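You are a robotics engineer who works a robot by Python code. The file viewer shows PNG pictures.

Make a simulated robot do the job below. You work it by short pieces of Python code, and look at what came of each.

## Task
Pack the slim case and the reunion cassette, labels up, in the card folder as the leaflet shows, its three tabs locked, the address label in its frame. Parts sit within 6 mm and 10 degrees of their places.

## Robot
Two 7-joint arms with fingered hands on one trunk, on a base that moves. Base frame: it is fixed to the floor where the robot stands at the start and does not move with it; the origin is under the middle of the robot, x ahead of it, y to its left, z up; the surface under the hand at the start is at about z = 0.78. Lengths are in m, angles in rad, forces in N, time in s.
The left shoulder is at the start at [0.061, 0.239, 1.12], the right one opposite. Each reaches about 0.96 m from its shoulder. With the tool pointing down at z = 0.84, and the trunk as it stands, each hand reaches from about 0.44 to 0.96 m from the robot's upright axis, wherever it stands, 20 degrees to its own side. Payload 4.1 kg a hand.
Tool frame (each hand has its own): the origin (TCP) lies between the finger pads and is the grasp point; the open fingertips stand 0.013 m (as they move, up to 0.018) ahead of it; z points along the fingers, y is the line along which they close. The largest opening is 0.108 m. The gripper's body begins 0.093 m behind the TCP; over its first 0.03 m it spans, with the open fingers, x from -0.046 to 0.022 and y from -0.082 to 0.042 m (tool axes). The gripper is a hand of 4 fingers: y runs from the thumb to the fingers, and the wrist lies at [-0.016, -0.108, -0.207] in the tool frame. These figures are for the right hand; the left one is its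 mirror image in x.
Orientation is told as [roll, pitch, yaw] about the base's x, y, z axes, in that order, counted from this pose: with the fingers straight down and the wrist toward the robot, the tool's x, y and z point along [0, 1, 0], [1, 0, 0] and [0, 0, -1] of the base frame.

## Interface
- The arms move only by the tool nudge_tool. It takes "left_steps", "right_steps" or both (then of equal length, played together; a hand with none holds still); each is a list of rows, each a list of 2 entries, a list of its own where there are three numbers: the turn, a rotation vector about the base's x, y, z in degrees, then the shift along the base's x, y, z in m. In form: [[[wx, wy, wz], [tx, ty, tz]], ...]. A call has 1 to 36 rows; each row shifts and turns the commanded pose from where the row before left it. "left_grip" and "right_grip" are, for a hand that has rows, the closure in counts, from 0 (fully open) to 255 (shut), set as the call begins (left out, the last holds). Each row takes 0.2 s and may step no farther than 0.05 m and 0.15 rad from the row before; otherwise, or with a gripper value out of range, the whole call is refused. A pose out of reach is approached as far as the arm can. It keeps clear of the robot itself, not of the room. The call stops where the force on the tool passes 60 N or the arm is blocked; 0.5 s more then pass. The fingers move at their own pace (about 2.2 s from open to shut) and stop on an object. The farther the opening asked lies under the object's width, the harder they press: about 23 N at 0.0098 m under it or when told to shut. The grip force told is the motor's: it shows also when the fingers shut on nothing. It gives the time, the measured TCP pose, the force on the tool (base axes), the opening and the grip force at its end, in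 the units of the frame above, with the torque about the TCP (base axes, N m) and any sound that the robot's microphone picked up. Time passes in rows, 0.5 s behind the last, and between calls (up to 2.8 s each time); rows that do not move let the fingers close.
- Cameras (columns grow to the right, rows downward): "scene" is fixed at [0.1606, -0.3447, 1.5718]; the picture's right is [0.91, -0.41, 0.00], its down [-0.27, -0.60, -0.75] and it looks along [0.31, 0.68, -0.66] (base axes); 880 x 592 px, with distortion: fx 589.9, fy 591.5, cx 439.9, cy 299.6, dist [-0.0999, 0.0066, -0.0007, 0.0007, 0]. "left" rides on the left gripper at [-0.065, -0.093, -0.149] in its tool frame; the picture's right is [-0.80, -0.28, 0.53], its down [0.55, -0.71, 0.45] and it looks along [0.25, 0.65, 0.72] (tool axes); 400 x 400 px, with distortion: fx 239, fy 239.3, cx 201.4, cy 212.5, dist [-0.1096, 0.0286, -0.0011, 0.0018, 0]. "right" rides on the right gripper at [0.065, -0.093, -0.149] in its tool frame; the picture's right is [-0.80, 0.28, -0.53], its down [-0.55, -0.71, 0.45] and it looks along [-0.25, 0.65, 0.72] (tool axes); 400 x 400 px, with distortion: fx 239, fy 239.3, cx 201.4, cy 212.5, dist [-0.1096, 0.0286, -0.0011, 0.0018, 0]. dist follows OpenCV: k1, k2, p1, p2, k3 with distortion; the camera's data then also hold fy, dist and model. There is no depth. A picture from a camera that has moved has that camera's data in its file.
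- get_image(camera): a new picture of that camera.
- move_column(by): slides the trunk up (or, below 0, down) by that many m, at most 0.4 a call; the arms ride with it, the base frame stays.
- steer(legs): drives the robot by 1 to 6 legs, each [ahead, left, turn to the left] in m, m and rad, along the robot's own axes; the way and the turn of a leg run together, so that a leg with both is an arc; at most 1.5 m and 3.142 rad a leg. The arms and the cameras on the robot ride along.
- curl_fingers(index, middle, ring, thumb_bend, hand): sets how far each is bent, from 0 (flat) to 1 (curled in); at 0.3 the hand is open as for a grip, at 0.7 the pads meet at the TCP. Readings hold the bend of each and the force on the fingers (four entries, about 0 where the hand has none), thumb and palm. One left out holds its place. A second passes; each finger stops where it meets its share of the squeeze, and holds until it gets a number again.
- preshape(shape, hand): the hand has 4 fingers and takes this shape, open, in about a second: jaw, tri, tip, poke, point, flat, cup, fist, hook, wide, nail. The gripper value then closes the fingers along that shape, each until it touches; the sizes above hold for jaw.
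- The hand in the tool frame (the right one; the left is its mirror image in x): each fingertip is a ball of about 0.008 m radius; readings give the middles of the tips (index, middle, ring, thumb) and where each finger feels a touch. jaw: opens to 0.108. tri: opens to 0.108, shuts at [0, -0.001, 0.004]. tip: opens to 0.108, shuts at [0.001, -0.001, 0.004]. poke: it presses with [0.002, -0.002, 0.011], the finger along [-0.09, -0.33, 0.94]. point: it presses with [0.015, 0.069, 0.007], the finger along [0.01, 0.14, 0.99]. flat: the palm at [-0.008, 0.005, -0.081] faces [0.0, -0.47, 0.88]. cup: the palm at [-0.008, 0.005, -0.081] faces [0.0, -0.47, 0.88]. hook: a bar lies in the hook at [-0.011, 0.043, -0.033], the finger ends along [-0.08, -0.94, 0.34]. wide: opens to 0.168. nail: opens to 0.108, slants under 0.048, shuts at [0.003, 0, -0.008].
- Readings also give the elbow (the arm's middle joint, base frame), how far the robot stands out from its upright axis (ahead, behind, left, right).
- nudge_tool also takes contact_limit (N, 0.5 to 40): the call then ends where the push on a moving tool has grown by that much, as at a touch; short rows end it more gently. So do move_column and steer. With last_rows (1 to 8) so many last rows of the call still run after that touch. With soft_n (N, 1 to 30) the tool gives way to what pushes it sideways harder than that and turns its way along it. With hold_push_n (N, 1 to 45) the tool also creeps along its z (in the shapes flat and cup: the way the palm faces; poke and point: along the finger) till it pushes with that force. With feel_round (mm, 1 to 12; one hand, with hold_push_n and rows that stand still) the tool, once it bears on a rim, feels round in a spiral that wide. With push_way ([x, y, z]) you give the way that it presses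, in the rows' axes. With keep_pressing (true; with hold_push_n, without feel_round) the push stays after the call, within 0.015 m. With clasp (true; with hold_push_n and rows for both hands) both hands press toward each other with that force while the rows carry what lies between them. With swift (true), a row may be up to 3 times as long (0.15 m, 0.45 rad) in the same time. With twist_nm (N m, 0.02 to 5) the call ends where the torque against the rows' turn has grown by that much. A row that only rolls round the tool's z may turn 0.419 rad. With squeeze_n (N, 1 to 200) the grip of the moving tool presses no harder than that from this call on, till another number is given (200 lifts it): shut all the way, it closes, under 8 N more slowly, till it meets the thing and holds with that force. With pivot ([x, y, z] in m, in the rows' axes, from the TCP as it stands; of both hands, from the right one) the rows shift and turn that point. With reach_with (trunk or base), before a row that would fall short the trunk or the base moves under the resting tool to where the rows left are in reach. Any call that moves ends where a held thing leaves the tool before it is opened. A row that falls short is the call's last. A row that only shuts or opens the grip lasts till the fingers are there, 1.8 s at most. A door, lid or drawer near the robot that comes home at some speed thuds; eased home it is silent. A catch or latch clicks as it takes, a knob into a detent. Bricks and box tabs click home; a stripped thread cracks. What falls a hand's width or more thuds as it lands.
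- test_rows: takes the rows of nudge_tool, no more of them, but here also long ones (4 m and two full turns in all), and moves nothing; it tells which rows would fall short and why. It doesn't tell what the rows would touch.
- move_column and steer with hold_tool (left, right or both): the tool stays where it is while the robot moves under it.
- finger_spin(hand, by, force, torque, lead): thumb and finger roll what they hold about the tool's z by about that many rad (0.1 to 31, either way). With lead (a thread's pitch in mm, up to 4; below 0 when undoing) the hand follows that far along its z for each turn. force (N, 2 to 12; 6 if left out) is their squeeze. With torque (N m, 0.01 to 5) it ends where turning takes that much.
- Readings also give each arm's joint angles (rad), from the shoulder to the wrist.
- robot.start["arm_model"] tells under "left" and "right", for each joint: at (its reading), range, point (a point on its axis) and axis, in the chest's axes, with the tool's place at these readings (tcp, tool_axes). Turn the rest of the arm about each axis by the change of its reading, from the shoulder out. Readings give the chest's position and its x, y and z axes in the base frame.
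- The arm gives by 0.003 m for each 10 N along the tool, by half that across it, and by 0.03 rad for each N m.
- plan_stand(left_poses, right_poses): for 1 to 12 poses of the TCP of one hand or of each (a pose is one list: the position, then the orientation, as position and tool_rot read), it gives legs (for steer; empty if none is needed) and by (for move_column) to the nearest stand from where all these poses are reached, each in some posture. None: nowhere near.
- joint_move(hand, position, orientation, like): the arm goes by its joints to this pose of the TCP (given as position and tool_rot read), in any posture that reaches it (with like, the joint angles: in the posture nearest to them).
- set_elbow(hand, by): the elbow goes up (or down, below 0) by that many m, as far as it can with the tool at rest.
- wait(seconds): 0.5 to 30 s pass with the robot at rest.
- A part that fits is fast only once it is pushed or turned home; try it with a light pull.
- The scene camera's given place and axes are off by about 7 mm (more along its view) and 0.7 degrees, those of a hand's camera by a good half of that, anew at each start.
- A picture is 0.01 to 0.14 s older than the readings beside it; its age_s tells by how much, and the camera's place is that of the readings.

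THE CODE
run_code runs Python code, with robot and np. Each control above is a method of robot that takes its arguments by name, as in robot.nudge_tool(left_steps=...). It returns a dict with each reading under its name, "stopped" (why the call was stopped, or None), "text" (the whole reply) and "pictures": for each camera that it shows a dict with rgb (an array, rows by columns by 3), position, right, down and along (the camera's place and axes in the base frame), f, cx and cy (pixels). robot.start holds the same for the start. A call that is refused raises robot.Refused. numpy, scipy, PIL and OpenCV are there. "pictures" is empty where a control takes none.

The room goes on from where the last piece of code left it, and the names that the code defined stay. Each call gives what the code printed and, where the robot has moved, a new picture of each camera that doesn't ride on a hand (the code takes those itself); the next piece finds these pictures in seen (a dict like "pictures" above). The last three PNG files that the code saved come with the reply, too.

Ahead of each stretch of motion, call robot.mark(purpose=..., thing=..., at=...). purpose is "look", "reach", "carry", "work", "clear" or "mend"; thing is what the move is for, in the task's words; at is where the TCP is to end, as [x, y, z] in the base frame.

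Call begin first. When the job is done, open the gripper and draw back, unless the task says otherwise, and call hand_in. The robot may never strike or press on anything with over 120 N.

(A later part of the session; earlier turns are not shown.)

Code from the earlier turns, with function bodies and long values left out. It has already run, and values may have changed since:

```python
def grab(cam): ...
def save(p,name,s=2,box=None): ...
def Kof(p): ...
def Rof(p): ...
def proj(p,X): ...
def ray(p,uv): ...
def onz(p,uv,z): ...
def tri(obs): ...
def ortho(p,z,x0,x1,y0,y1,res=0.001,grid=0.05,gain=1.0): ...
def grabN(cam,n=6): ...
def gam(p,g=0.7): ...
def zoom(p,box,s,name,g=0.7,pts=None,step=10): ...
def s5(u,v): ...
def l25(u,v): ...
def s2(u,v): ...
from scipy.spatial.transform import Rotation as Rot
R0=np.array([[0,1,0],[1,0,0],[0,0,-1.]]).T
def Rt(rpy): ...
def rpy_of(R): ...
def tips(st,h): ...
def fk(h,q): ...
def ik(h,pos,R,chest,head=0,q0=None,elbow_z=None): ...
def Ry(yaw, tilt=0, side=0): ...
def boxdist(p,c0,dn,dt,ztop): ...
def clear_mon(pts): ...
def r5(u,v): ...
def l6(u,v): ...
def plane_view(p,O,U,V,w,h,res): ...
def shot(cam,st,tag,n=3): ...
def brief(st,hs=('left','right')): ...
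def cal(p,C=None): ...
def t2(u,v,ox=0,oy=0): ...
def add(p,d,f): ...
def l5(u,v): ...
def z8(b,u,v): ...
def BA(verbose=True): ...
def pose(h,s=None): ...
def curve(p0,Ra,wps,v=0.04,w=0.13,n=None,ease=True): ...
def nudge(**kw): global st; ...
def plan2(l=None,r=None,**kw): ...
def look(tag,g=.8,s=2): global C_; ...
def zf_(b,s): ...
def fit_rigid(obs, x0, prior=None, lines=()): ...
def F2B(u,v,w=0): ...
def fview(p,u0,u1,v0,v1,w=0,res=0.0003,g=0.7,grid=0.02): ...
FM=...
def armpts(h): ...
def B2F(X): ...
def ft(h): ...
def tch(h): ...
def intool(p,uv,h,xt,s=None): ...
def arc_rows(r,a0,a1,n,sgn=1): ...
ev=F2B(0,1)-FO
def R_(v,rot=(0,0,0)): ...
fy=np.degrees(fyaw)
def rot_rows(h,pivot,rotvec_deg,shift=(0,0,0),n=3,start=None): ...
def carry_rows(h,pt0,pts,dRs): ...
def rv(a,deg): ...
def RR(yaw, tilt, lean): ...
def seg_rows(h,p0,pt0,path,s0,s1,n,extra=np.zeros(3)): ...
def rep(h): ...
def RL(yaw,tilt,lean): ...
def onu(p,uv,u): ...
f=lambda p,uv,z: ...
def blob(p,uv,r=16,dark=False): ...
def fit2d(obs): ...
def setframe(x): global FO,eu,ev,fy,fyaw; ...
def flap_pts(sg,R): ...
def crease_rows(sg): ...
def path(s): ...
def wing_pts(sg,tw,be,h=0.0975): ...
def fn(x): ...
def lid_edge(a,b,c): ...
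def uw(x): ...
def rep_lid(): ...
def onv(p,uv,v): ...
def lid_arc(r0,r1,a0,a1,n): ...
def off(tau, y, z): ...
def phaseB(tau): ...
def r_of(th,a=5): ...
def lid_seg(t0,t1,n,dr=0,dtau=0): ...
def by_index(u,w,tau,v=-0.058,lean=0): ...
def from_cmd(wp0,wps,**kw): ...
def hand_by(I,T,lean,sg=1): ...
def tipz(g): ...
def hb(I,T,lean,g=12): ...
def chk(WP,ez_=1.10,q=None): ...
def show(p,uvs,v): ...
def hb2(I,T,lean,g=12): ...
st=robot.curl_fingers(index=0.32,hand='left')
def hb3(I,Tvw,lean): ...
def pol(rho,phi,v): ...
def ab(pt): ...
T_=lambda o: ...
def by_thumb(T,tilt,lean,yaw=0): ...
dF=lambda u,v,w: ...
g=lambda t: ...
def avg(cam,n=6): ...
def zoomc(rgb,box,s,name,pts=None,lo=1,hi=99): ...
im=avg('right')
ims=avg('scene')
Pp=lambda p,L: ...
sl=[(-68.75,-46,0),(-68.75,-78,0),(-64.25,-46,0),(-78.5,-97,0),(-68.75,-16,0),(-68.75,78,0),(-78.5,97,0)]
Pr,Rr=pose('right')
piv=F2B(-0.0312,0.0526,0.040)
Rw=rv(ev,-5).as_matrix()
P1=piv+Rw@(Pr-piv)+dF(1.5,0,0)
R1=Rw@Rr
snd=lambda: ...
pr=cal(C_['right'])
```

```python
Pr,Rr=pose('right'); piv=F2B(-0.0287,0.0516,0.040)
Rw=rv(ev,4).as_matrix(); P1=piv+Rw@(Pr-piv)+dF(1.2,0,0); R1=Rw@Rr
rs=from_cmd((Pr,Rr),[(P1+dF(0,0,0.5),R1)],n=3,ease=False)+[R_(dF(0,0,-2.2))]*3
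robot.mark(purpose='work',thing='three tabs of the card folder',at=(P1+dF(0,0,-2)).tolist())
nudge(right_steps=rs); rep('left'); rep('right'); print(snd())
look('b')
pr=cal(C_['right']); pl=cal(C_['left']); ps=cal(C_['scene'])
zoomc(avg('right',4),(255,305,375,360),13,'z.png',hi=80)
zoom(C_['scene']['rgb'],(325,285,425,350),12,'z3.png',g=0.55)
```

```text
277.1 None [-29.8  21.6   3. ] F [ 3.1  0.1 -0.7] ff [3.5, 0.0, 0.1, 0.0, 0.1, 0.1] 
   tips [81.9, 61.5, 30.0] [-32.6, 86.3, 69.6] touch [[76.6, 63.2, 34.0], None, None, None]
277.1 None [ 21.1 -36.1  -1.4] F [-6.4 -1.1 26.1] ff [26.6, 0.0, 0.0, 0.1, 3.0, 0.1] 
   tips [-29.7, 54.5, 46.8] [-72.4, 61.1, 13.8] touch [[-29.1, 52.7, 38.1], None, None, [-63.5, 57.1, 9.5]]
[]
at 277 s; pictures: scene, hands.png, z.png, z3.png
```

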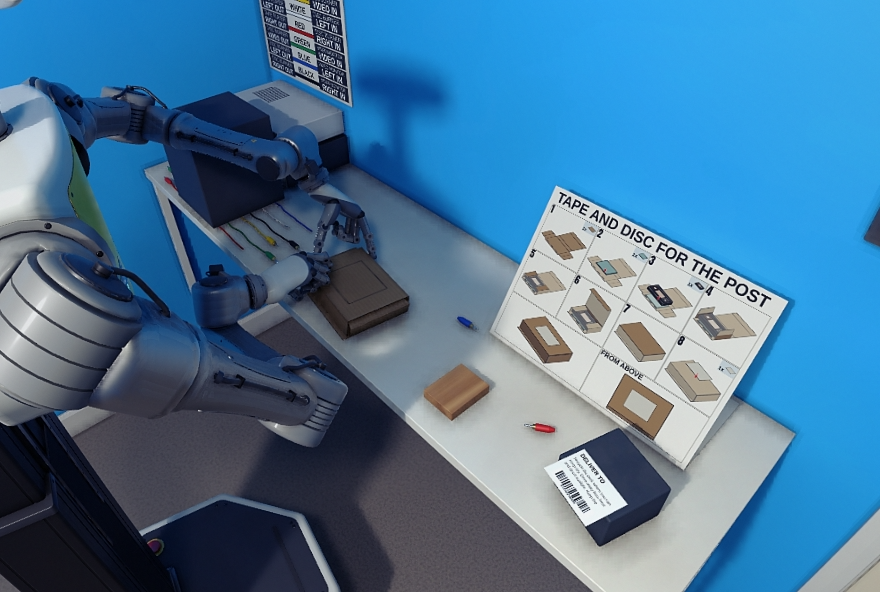

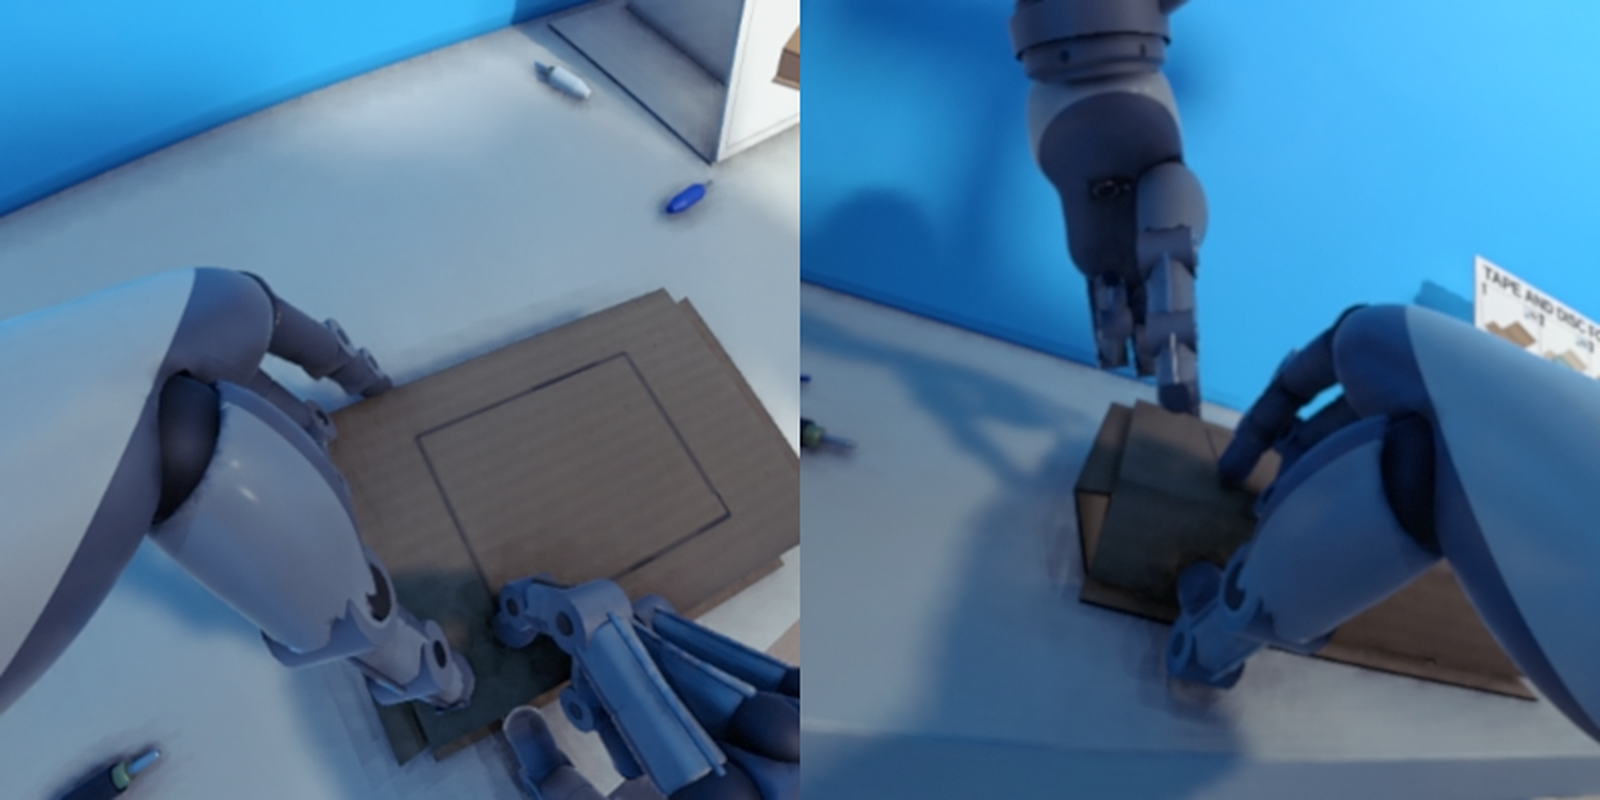

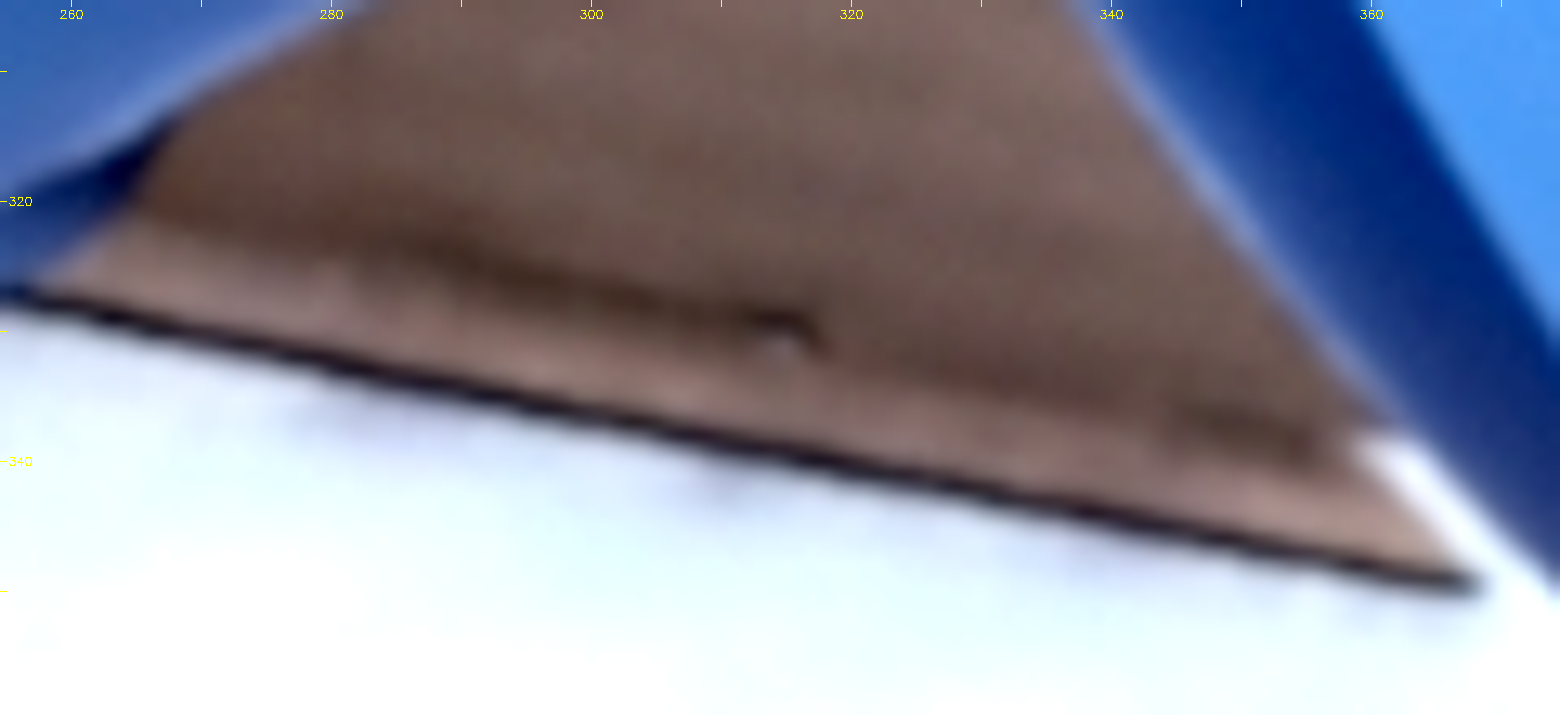

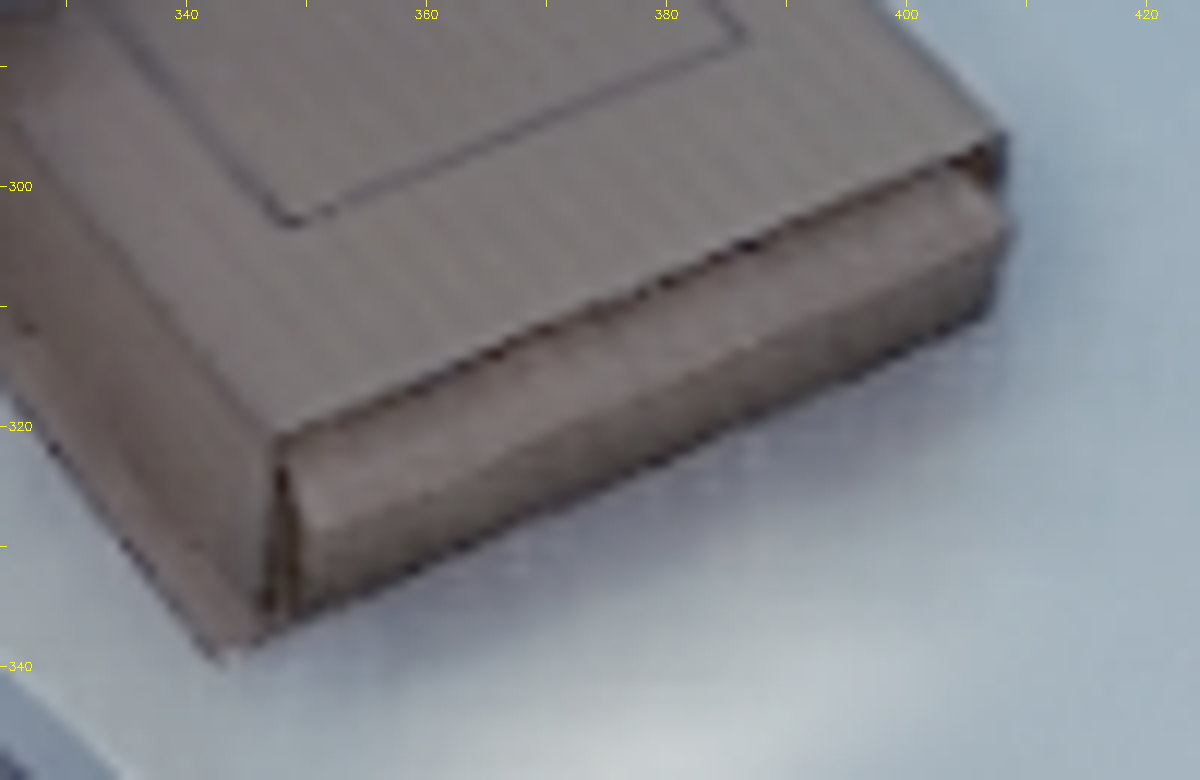

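```python
rs=[R_(dF(0,0,3.5)),R_(dF(0,0,3.5)),R_(dF(0.3,0,3))]+[R_(dF(0.8,0,0))]*4
ls=[R_(dF(-0.7,0,0))]*7
nudge(right_steps=rs,left_steps=ls); rep('left'); rep('right'); print(snd(),st['left_fingertips'][0],st['right_grip_width'])
look('b')
pr=cal(C_['right']); pl=cal(C_['left']); ps=cal(C_['scene'])
zoomc(avg('right',4),(255,305,375,360),13,'z.png',hi=80)
zoom(C_['scene']['rgb'],(325,285,425,350),12,'z3.png',g=0.55)
```

```text
279.0 None [-29.9  21.5   3. ] F [ 5.7  1.1 -1.7] ff [5.9, 0.0, 0.0, 0.1, 0.0, 0.0] 
   tips [82.6, 61.5, 31.5] [-36.6, 86.2, 69.3] touch [[76.8, 63.0, 33.3], None, None, None]
279.0 None [ 21.  -34.8  -1.4] F [-10.2  -2.7   9.6] ff [5.2, 0.0, 0.1, 0.0, 10.3, 0.0] 
   tips [-30.2, 54.8, 46.5] [-70.5, 60.1, 18.6] touch [[-28.6, 52.4, 38.7], None, None, [-61.9, 56.5, 14.6]]
[] [-0.008, 0.0702, -0.0003] 0.0339
at 279 s; pictures: scene, hands.png, z.png, z3.png
```

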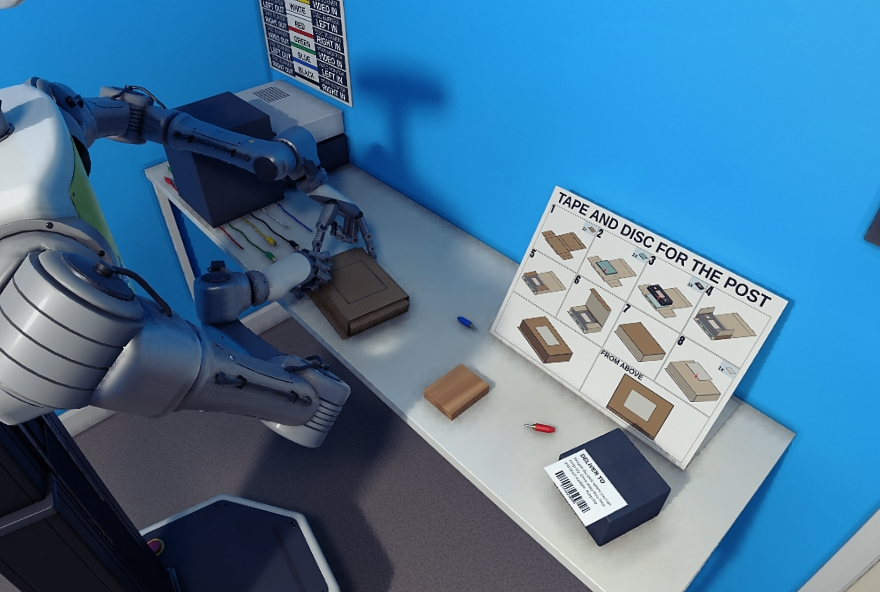

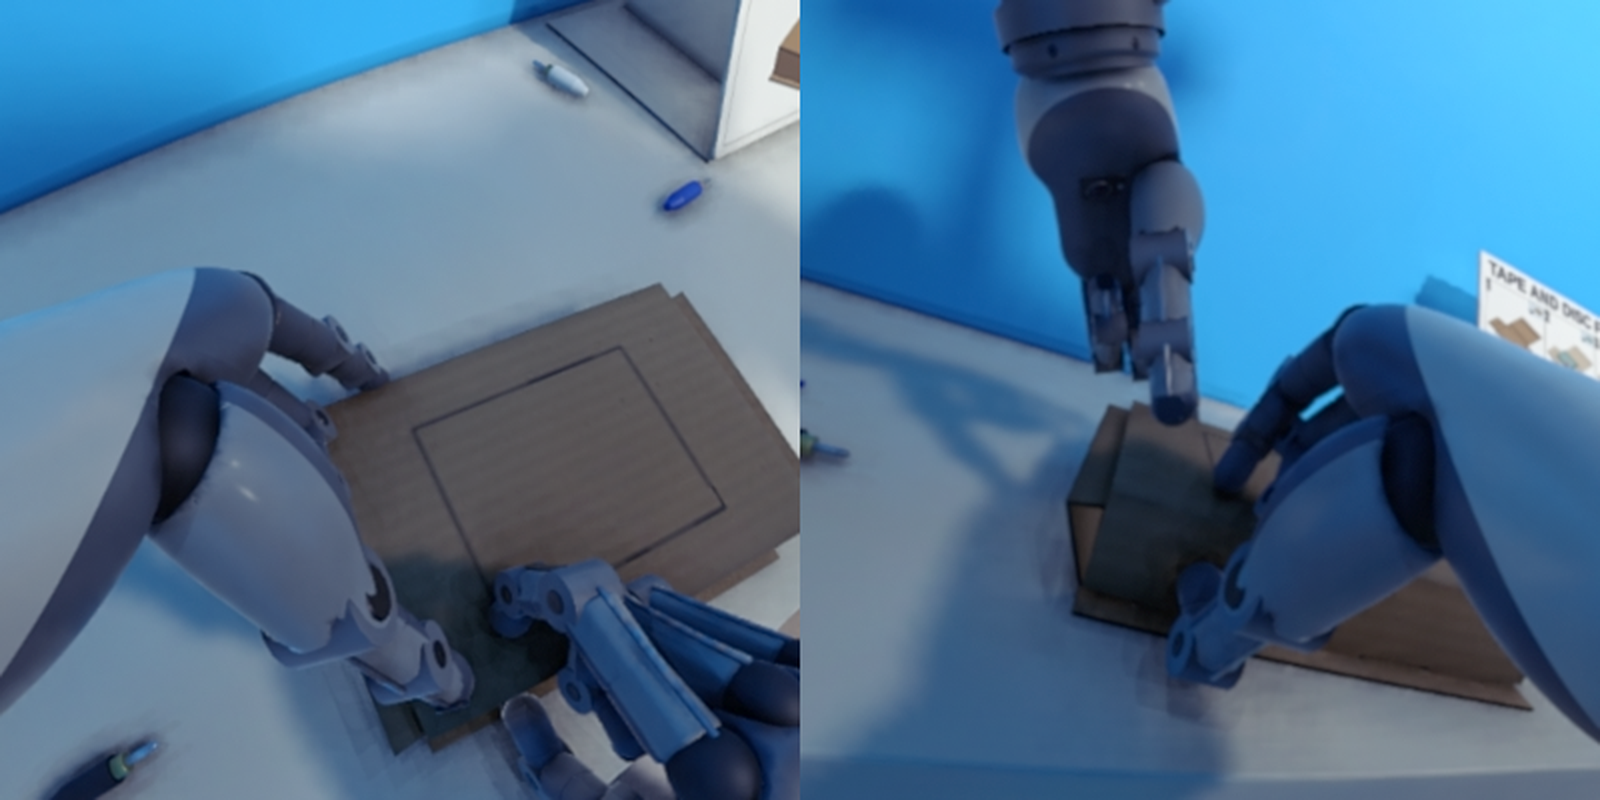

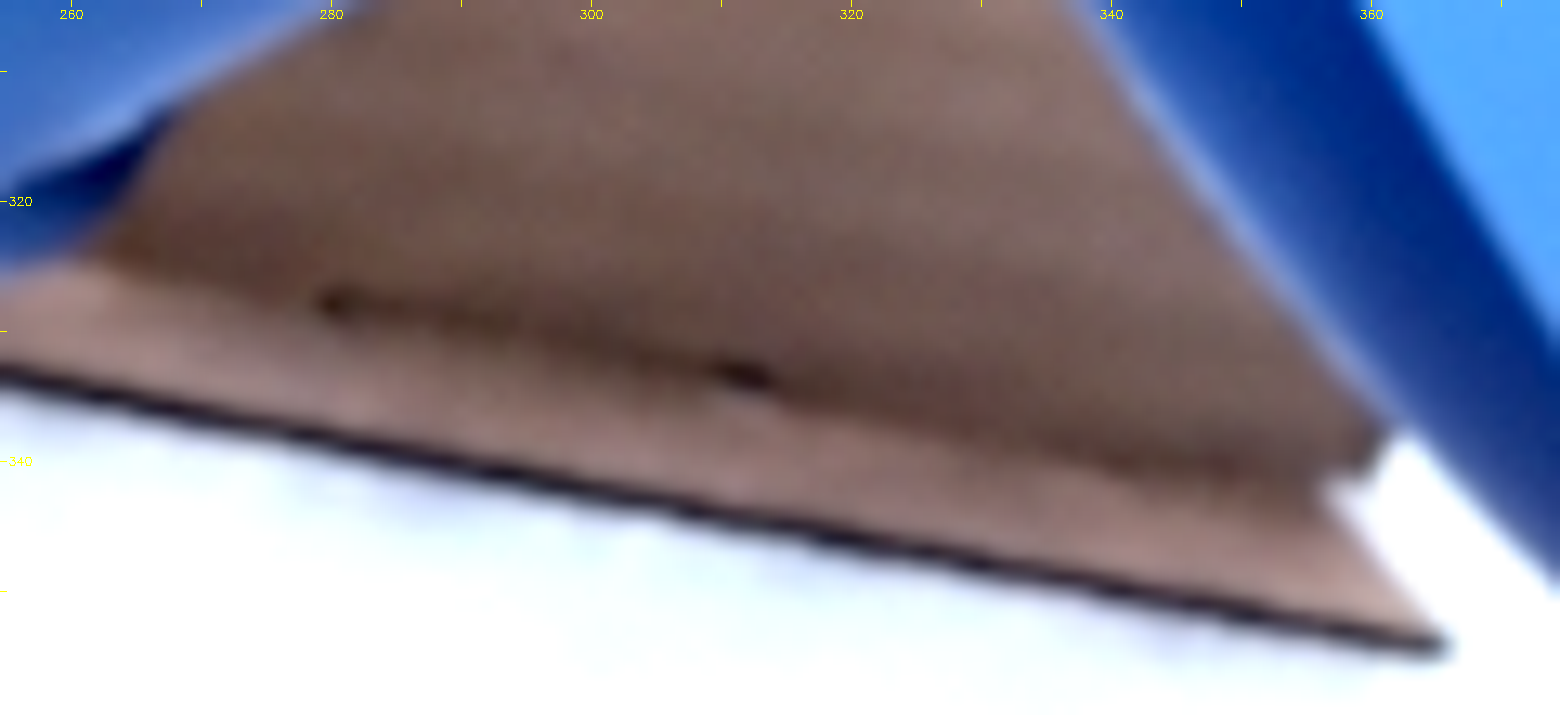

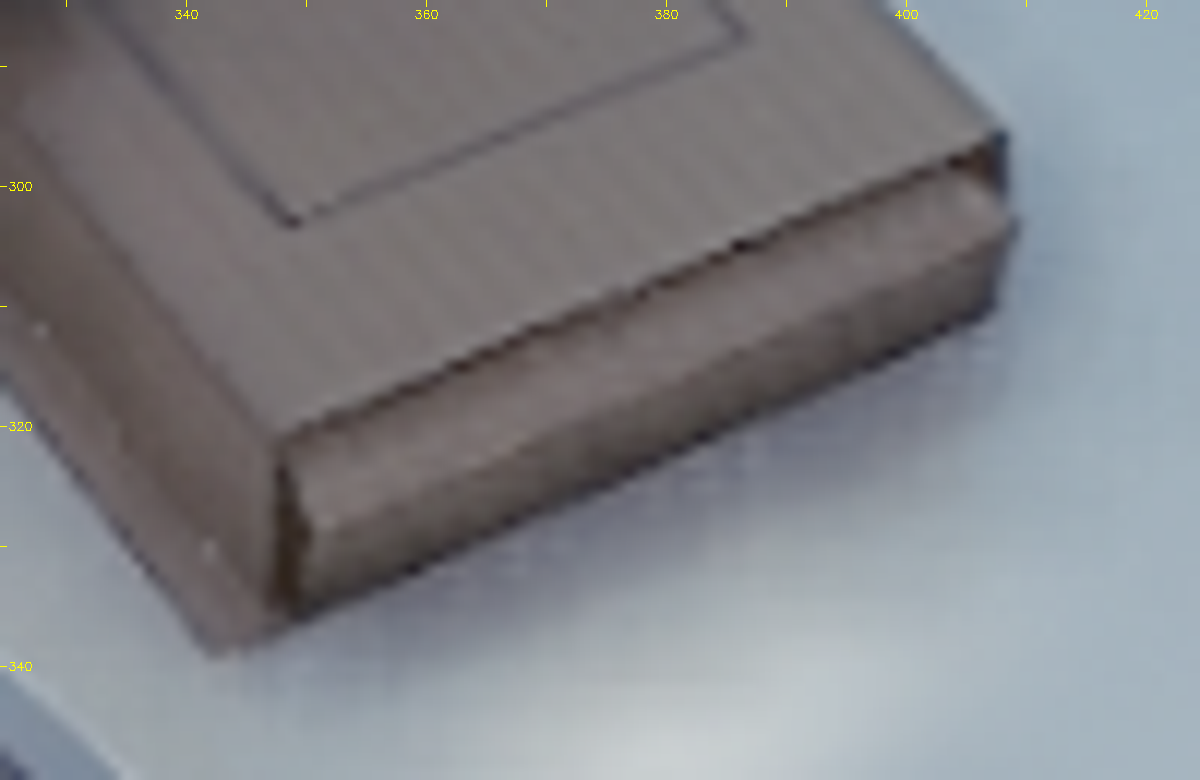

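```python
nudge(right_steps=[R_(dF(-0.4,0,-2))]*5); rep('left'); rep('right'); print(snd(),st['left_fingertips'][0],st['right_grip_width'])
look('b')
pr=cal(C_['right']); pl=cal(C_['left']); ps=cal(C_['scene'])
zoomc(avg('right',4),(255,305,375,360),13,'z.png',hi=80)
zoom(C_['scene']['rgb'],(325,285,425,350),12,'z3.png',g=0.55)
```

```text
280.5 None [-29.9  21.5   3. ] F [ 5.8  1.4 -1.2] ff [6.3, 0.0, 0.0, 0.0, 0.1, 0.1] 
   tips [82.5, 61.5, 31.5] [-36.8, 86.1, 69.3] touch [[77.9, 62.0, 34.1], None, None, None]
280.5 None [ 21.  -36.   -1.4] F [-5.8  0.1 22.4] ff [22.7, 0.1, 0.1, 0.0, 0.0, 0.0] 
   tips [-28.1, 54.7, 46.3] [-69.7, 61.8, 14.4] touch [[-26.7, 52.9, 36.4], None, None, None]
['heard: click, click, click'] [-0.008, 0.0702, -0.0003] 0.037
at 281 s; pictures: scene, hands.png, z.png, z3.png
```

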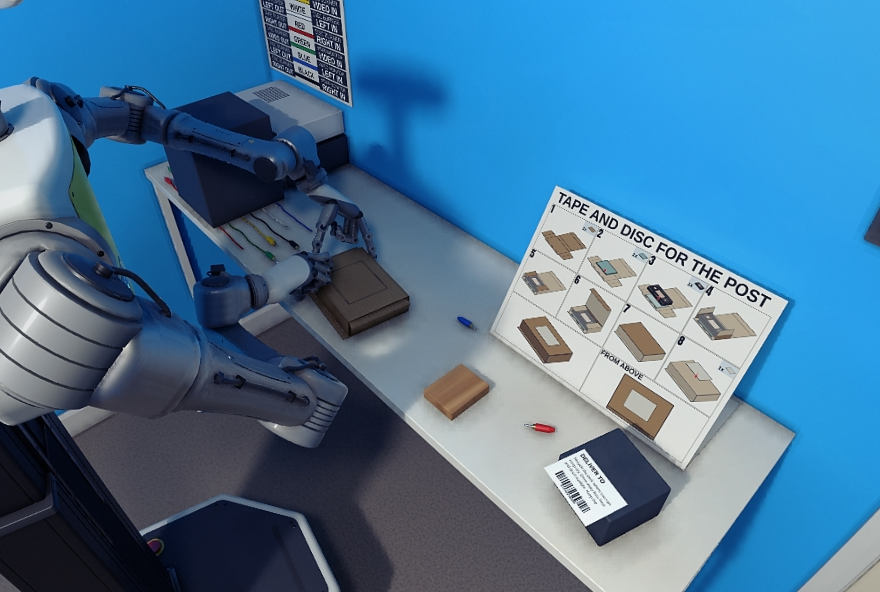

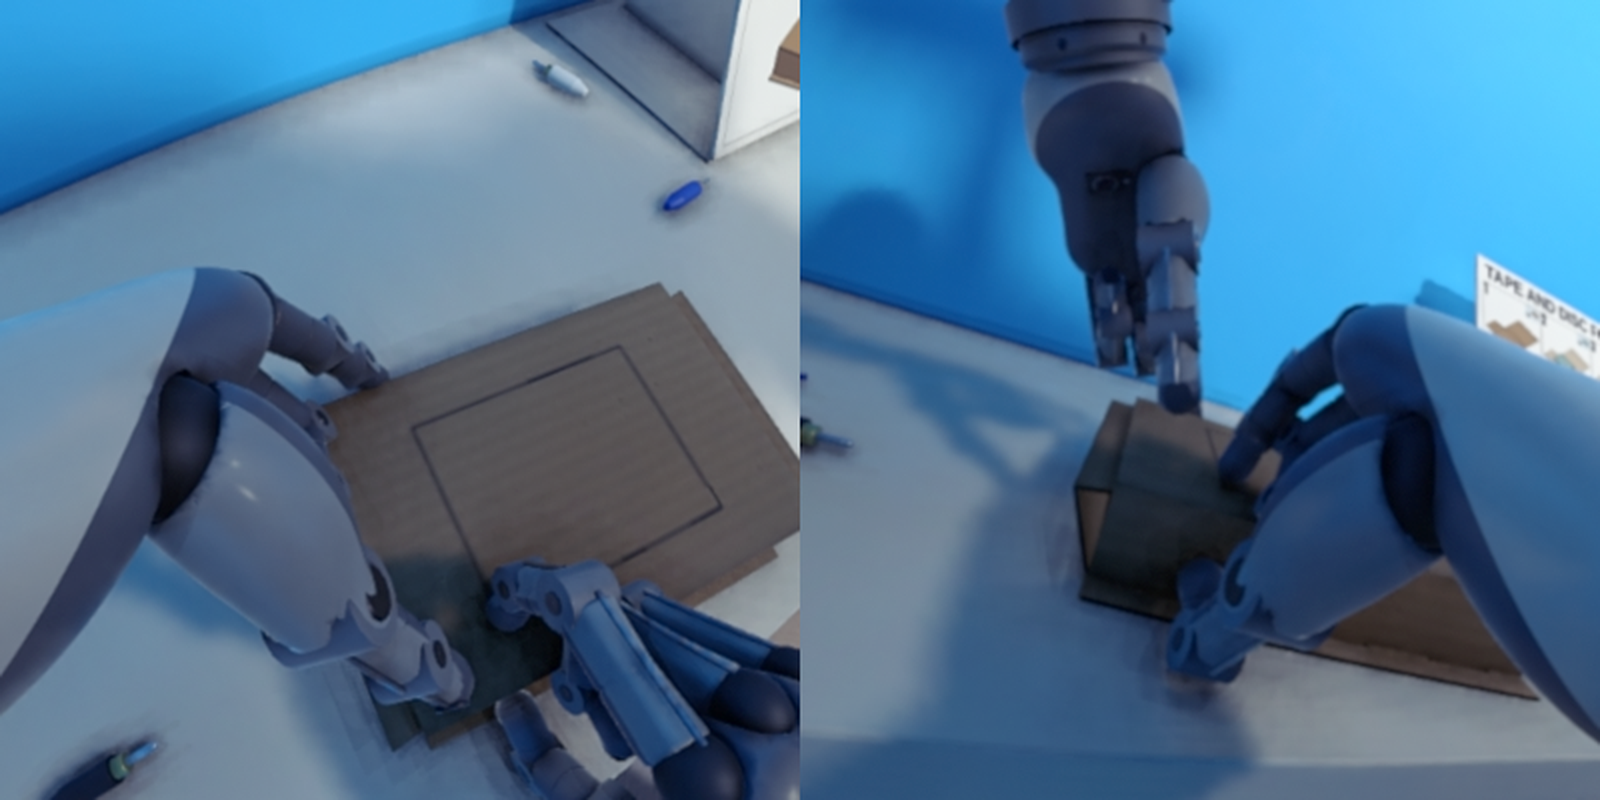

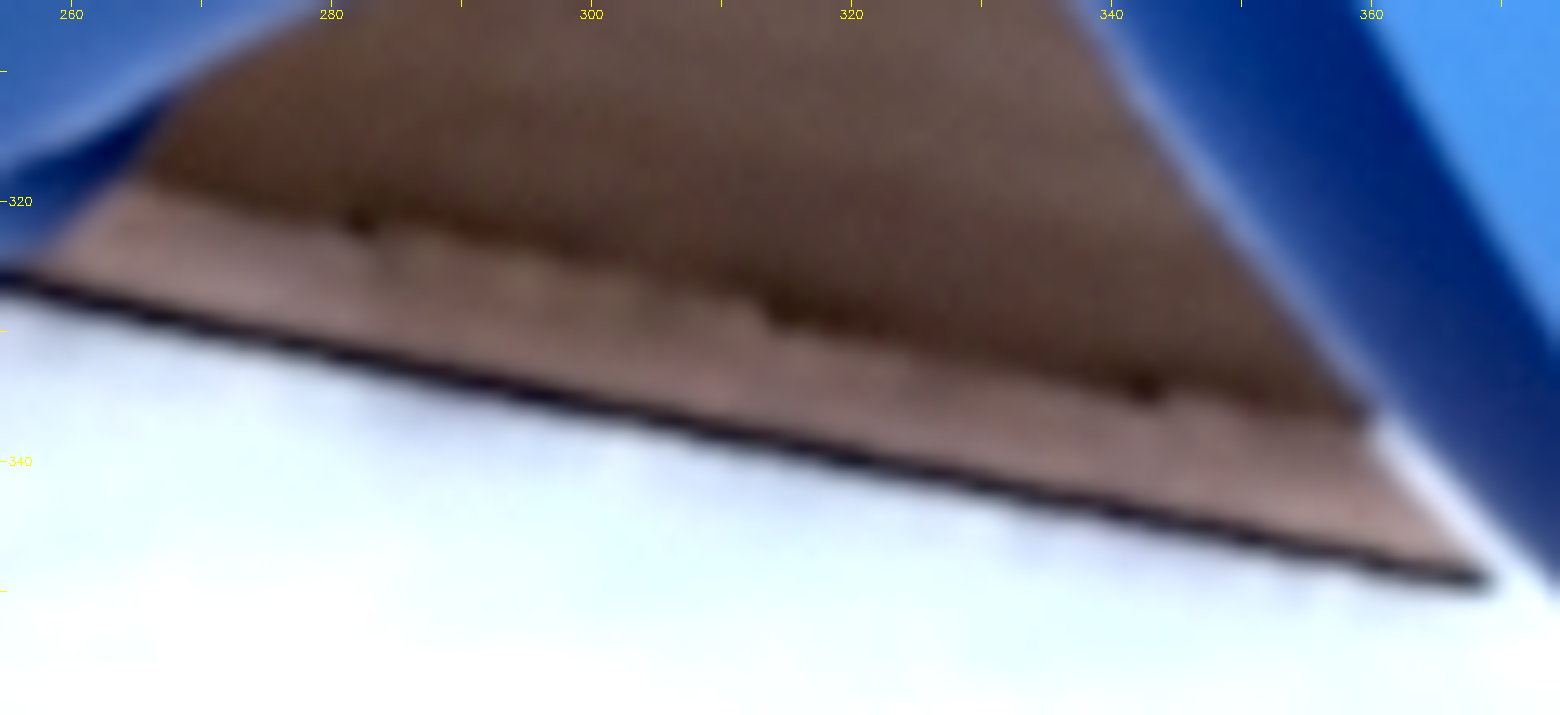

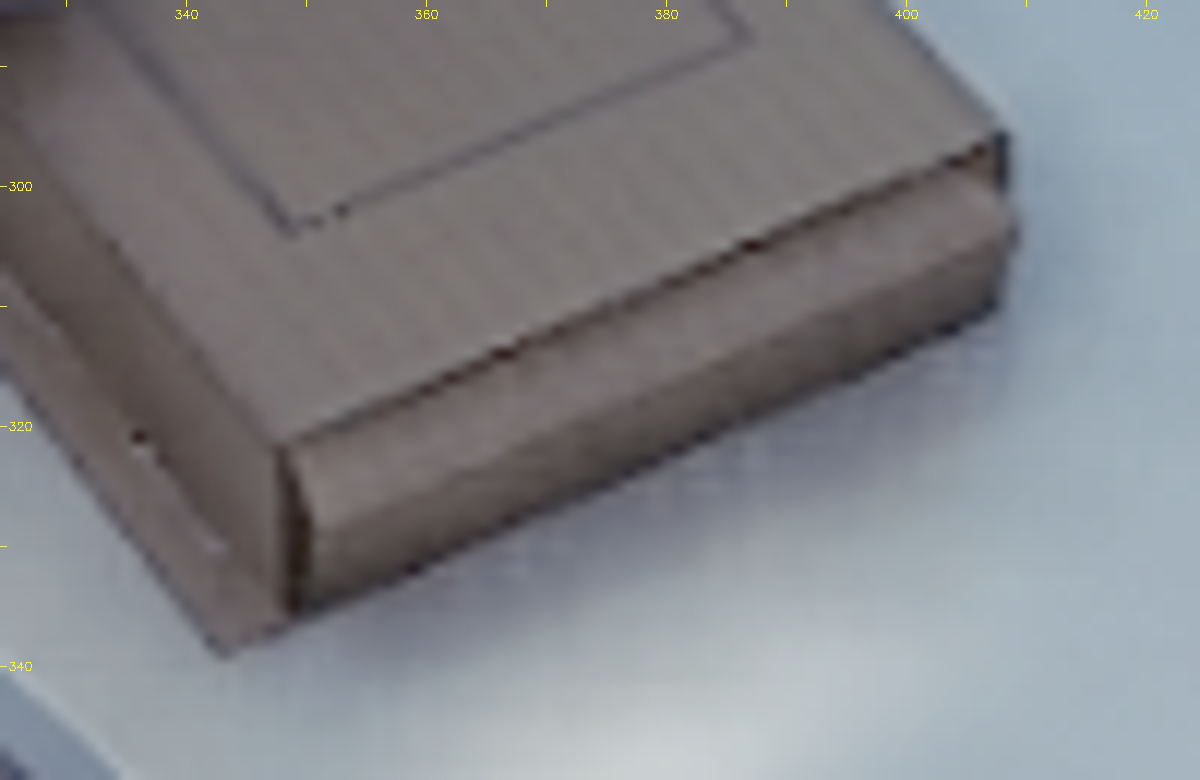

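```python
obs=[(C_['right'],FM['frL'],(140.3,298.7)),(C_['right'],FM['frR'],(369.3,349)),(C_['scene'],FM['frR'],(343,339.3)),(C_['scene'],FM['backR'],(407.5,310))]
x,r=fit2d(obs); print(x,r); setframe(x)
LTI=np.array([-0.0006,0.0261,-0.0079]); LTT=np.array([0.0011,-0.0265,-0.0089])
def lby(I,tilt,lean,yaw=0,ti=None):
    R=RL(fy+yaw,tilt,lean); return F2B(*(np.array(I)/1000))-R@(LTI if ti is None else ti),R
Pl,Rl=pose('left'); Pr,Rr=pose('right')
lw=[(Pl+dF(10,0,6),Rl),(Pl+dF(8,15,32),Rl),lby((35,128,62),10,32,-12),lby((10,131,42),5,33,-13)]
rw0=(Pr+dF(-2,0,12),Rr)
rw=[rw0,by_thumb((-80,50,50),-28,19),by_thumb((-58,-30,66),-15,26),by_thumb((-32,-118,62),-3,33),by_thumb((-26,-131,42),0,35)]
q=np.array(st['left_joint angles'])
for P,R in lw[2:]+[lby((5,103,26),5,33,-13)]:
    q,e1,e2,pts=ik('left',P,R,np.array(st['chest position']),0.124,q,elbow_z=1.06); print(np.degrees(Rot.from_matrix(R@R0.T).as_euler('xyz')).round(0),q.round(2),round(e1,4),round(clear_mon(pts),3),(np.ravel(B2F(P+R@LTT))*1000).round(0))
ls=from_cmd((Pl,Rl),lw,n=17)
rs=[R_(np.zeros(3))]*2+[R_(dF(-0.7,0,5)),R_(dF(-1.3,0,7))]+from_cmd(rw0,rw[1:],n=13)
print(max(np.linalg.norm(r[0]) for r in rs+ls),max(np.linalg.norm(r[1]) for r in rs+ls))
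robot.mark(purpose='reach',thing='side walls of the card folder',at=rw[-1][0].tolist())
nudge(left_steps=ls,right_steps=rs,left_grip=170) if False else None
# left fingers close only once they are above the lid
nudge(left_steps=ls[:7],right_steps=rs[:7]); rep('left'); rep('right'); print(snd())
look('b'); zoom(C_['scene']['rgb'],(290,240,430,350),8,'z3.png',g=0.55)
```

```text
[0.37257549 0.55507336 9.83910933] [ 0.8  0.3 -1.7  0.5 -0.4  0.3 -0.8  1.1]
[-31.   2.  -6.] [ 0.05  1.08 -0.38  2.03  1.26 -0.77  0.45] 0.0 0.101 [-15. 144.  64.]
[-32.  -3.  -4.] [-0.07  1.09 -0.4   2.06  1.19 -0.58  0.43] 0.0 0.106 [-41. 145.  39.]
[-32.  -3.  -4.] [-0.02  1.1  -0.55  2.07  1.01 -0.49  0.59] 0.0 0.123 [-46. 117.  23.]
3.927682026828659 0.025672965948647535
282.4 None [-30.8  15.3  -0.2] F [ 0.3 -0.1  0.5] ff [0.1, 0.0, 0.0, 0.0, 0.1, 0.0] 
   tips [75.5, 88.5, 64.6] [-36.5, 119.7, 90.6] touch []
282.4 None [ 21.1 -25.   -0.3] F [ 0.1  0.3 -0.3] ff [0.0, 0.0, 0.0, 0.0, 0.0, 0.0] 
   tips [-30.3, 43.4, 63.0] [-77.4, 48.4, 41.2] touch []
[]
at 282 s; pictures: scene, hands.png, z3.png
```

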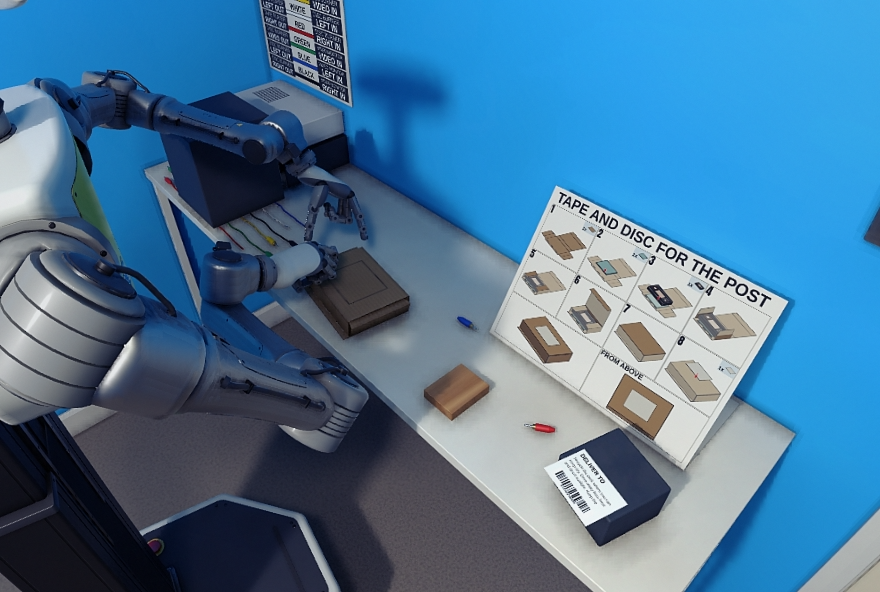

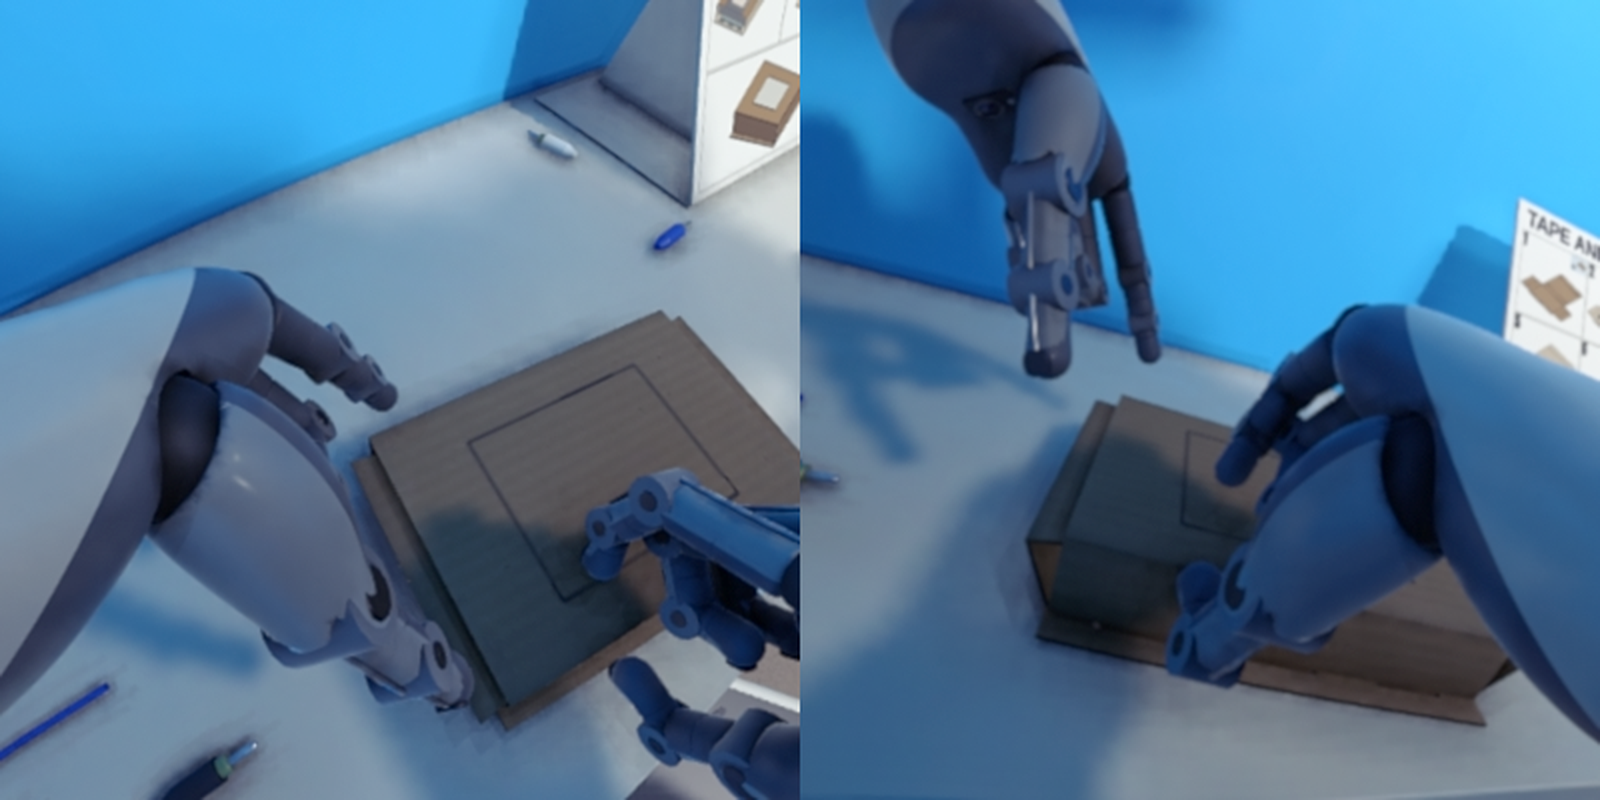

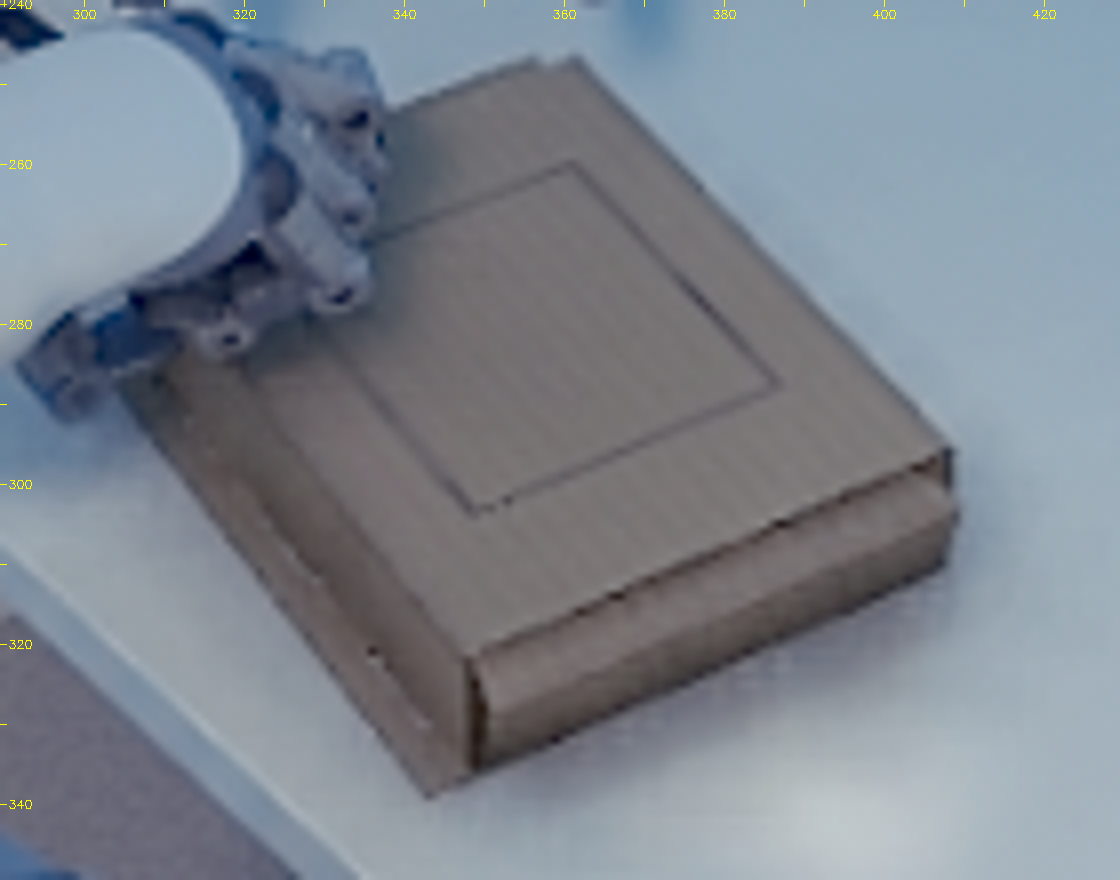

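```python
nudge(left_steps=ls[7:],right_steps=rs[7:],left_grip=170); rep('left'); rep('right'); print(snd(),st['left_shape'],st['left_fingertips'],ft('left'),ft('right'))
look('b'); zoom(C_['scene']['rgb'],(280,220,440,370),7,'z3.png',g=0.55)
pr=cal(C_['right']); pl=cal(C_['left']); ps=cal(C_['scene'])
```

```text
285.0 None [-32.3  -2.7  -4. ] F [-0.1  0.4  0. ] ff [0.0, 0.0, 0.1, 0.1, 0.1, 0.0] 
   tips [9.2, 131.4, 42.0] [-40.2, 145.7, 39.5] touch []
285.0 None [34.5  1.2 10.2] F [ 0.2 -0.1  0.7] ff [0.0, 0.1, 0.0, 0.0, 0.0, 0.0] 
   tips [29.8, -129.7, 31.6] [-22.2, -133.3, 32.1] touch []
[] nail [[-0.0011, 0.0257, -0.0083], [0.0092, -0.0034, -0.0503], [0.0277, -0.0069, -0.0601], [0.0007, -0.0258, -0.0093]] [[9.2, 131.4, 42.0], [-12.9, 169.0, 70.6], [-11.2, 190.0, 68.8], [-40.2, 145.7, 39.5]] [[29.8, -129.7, 31.6], [0.3, -161.7, 62.0], [-3.7, -182.9, 59.6], [-22.2, -133.3, 32.1]]
at 285 s; pictures: scene, hands.png, z3.png
```

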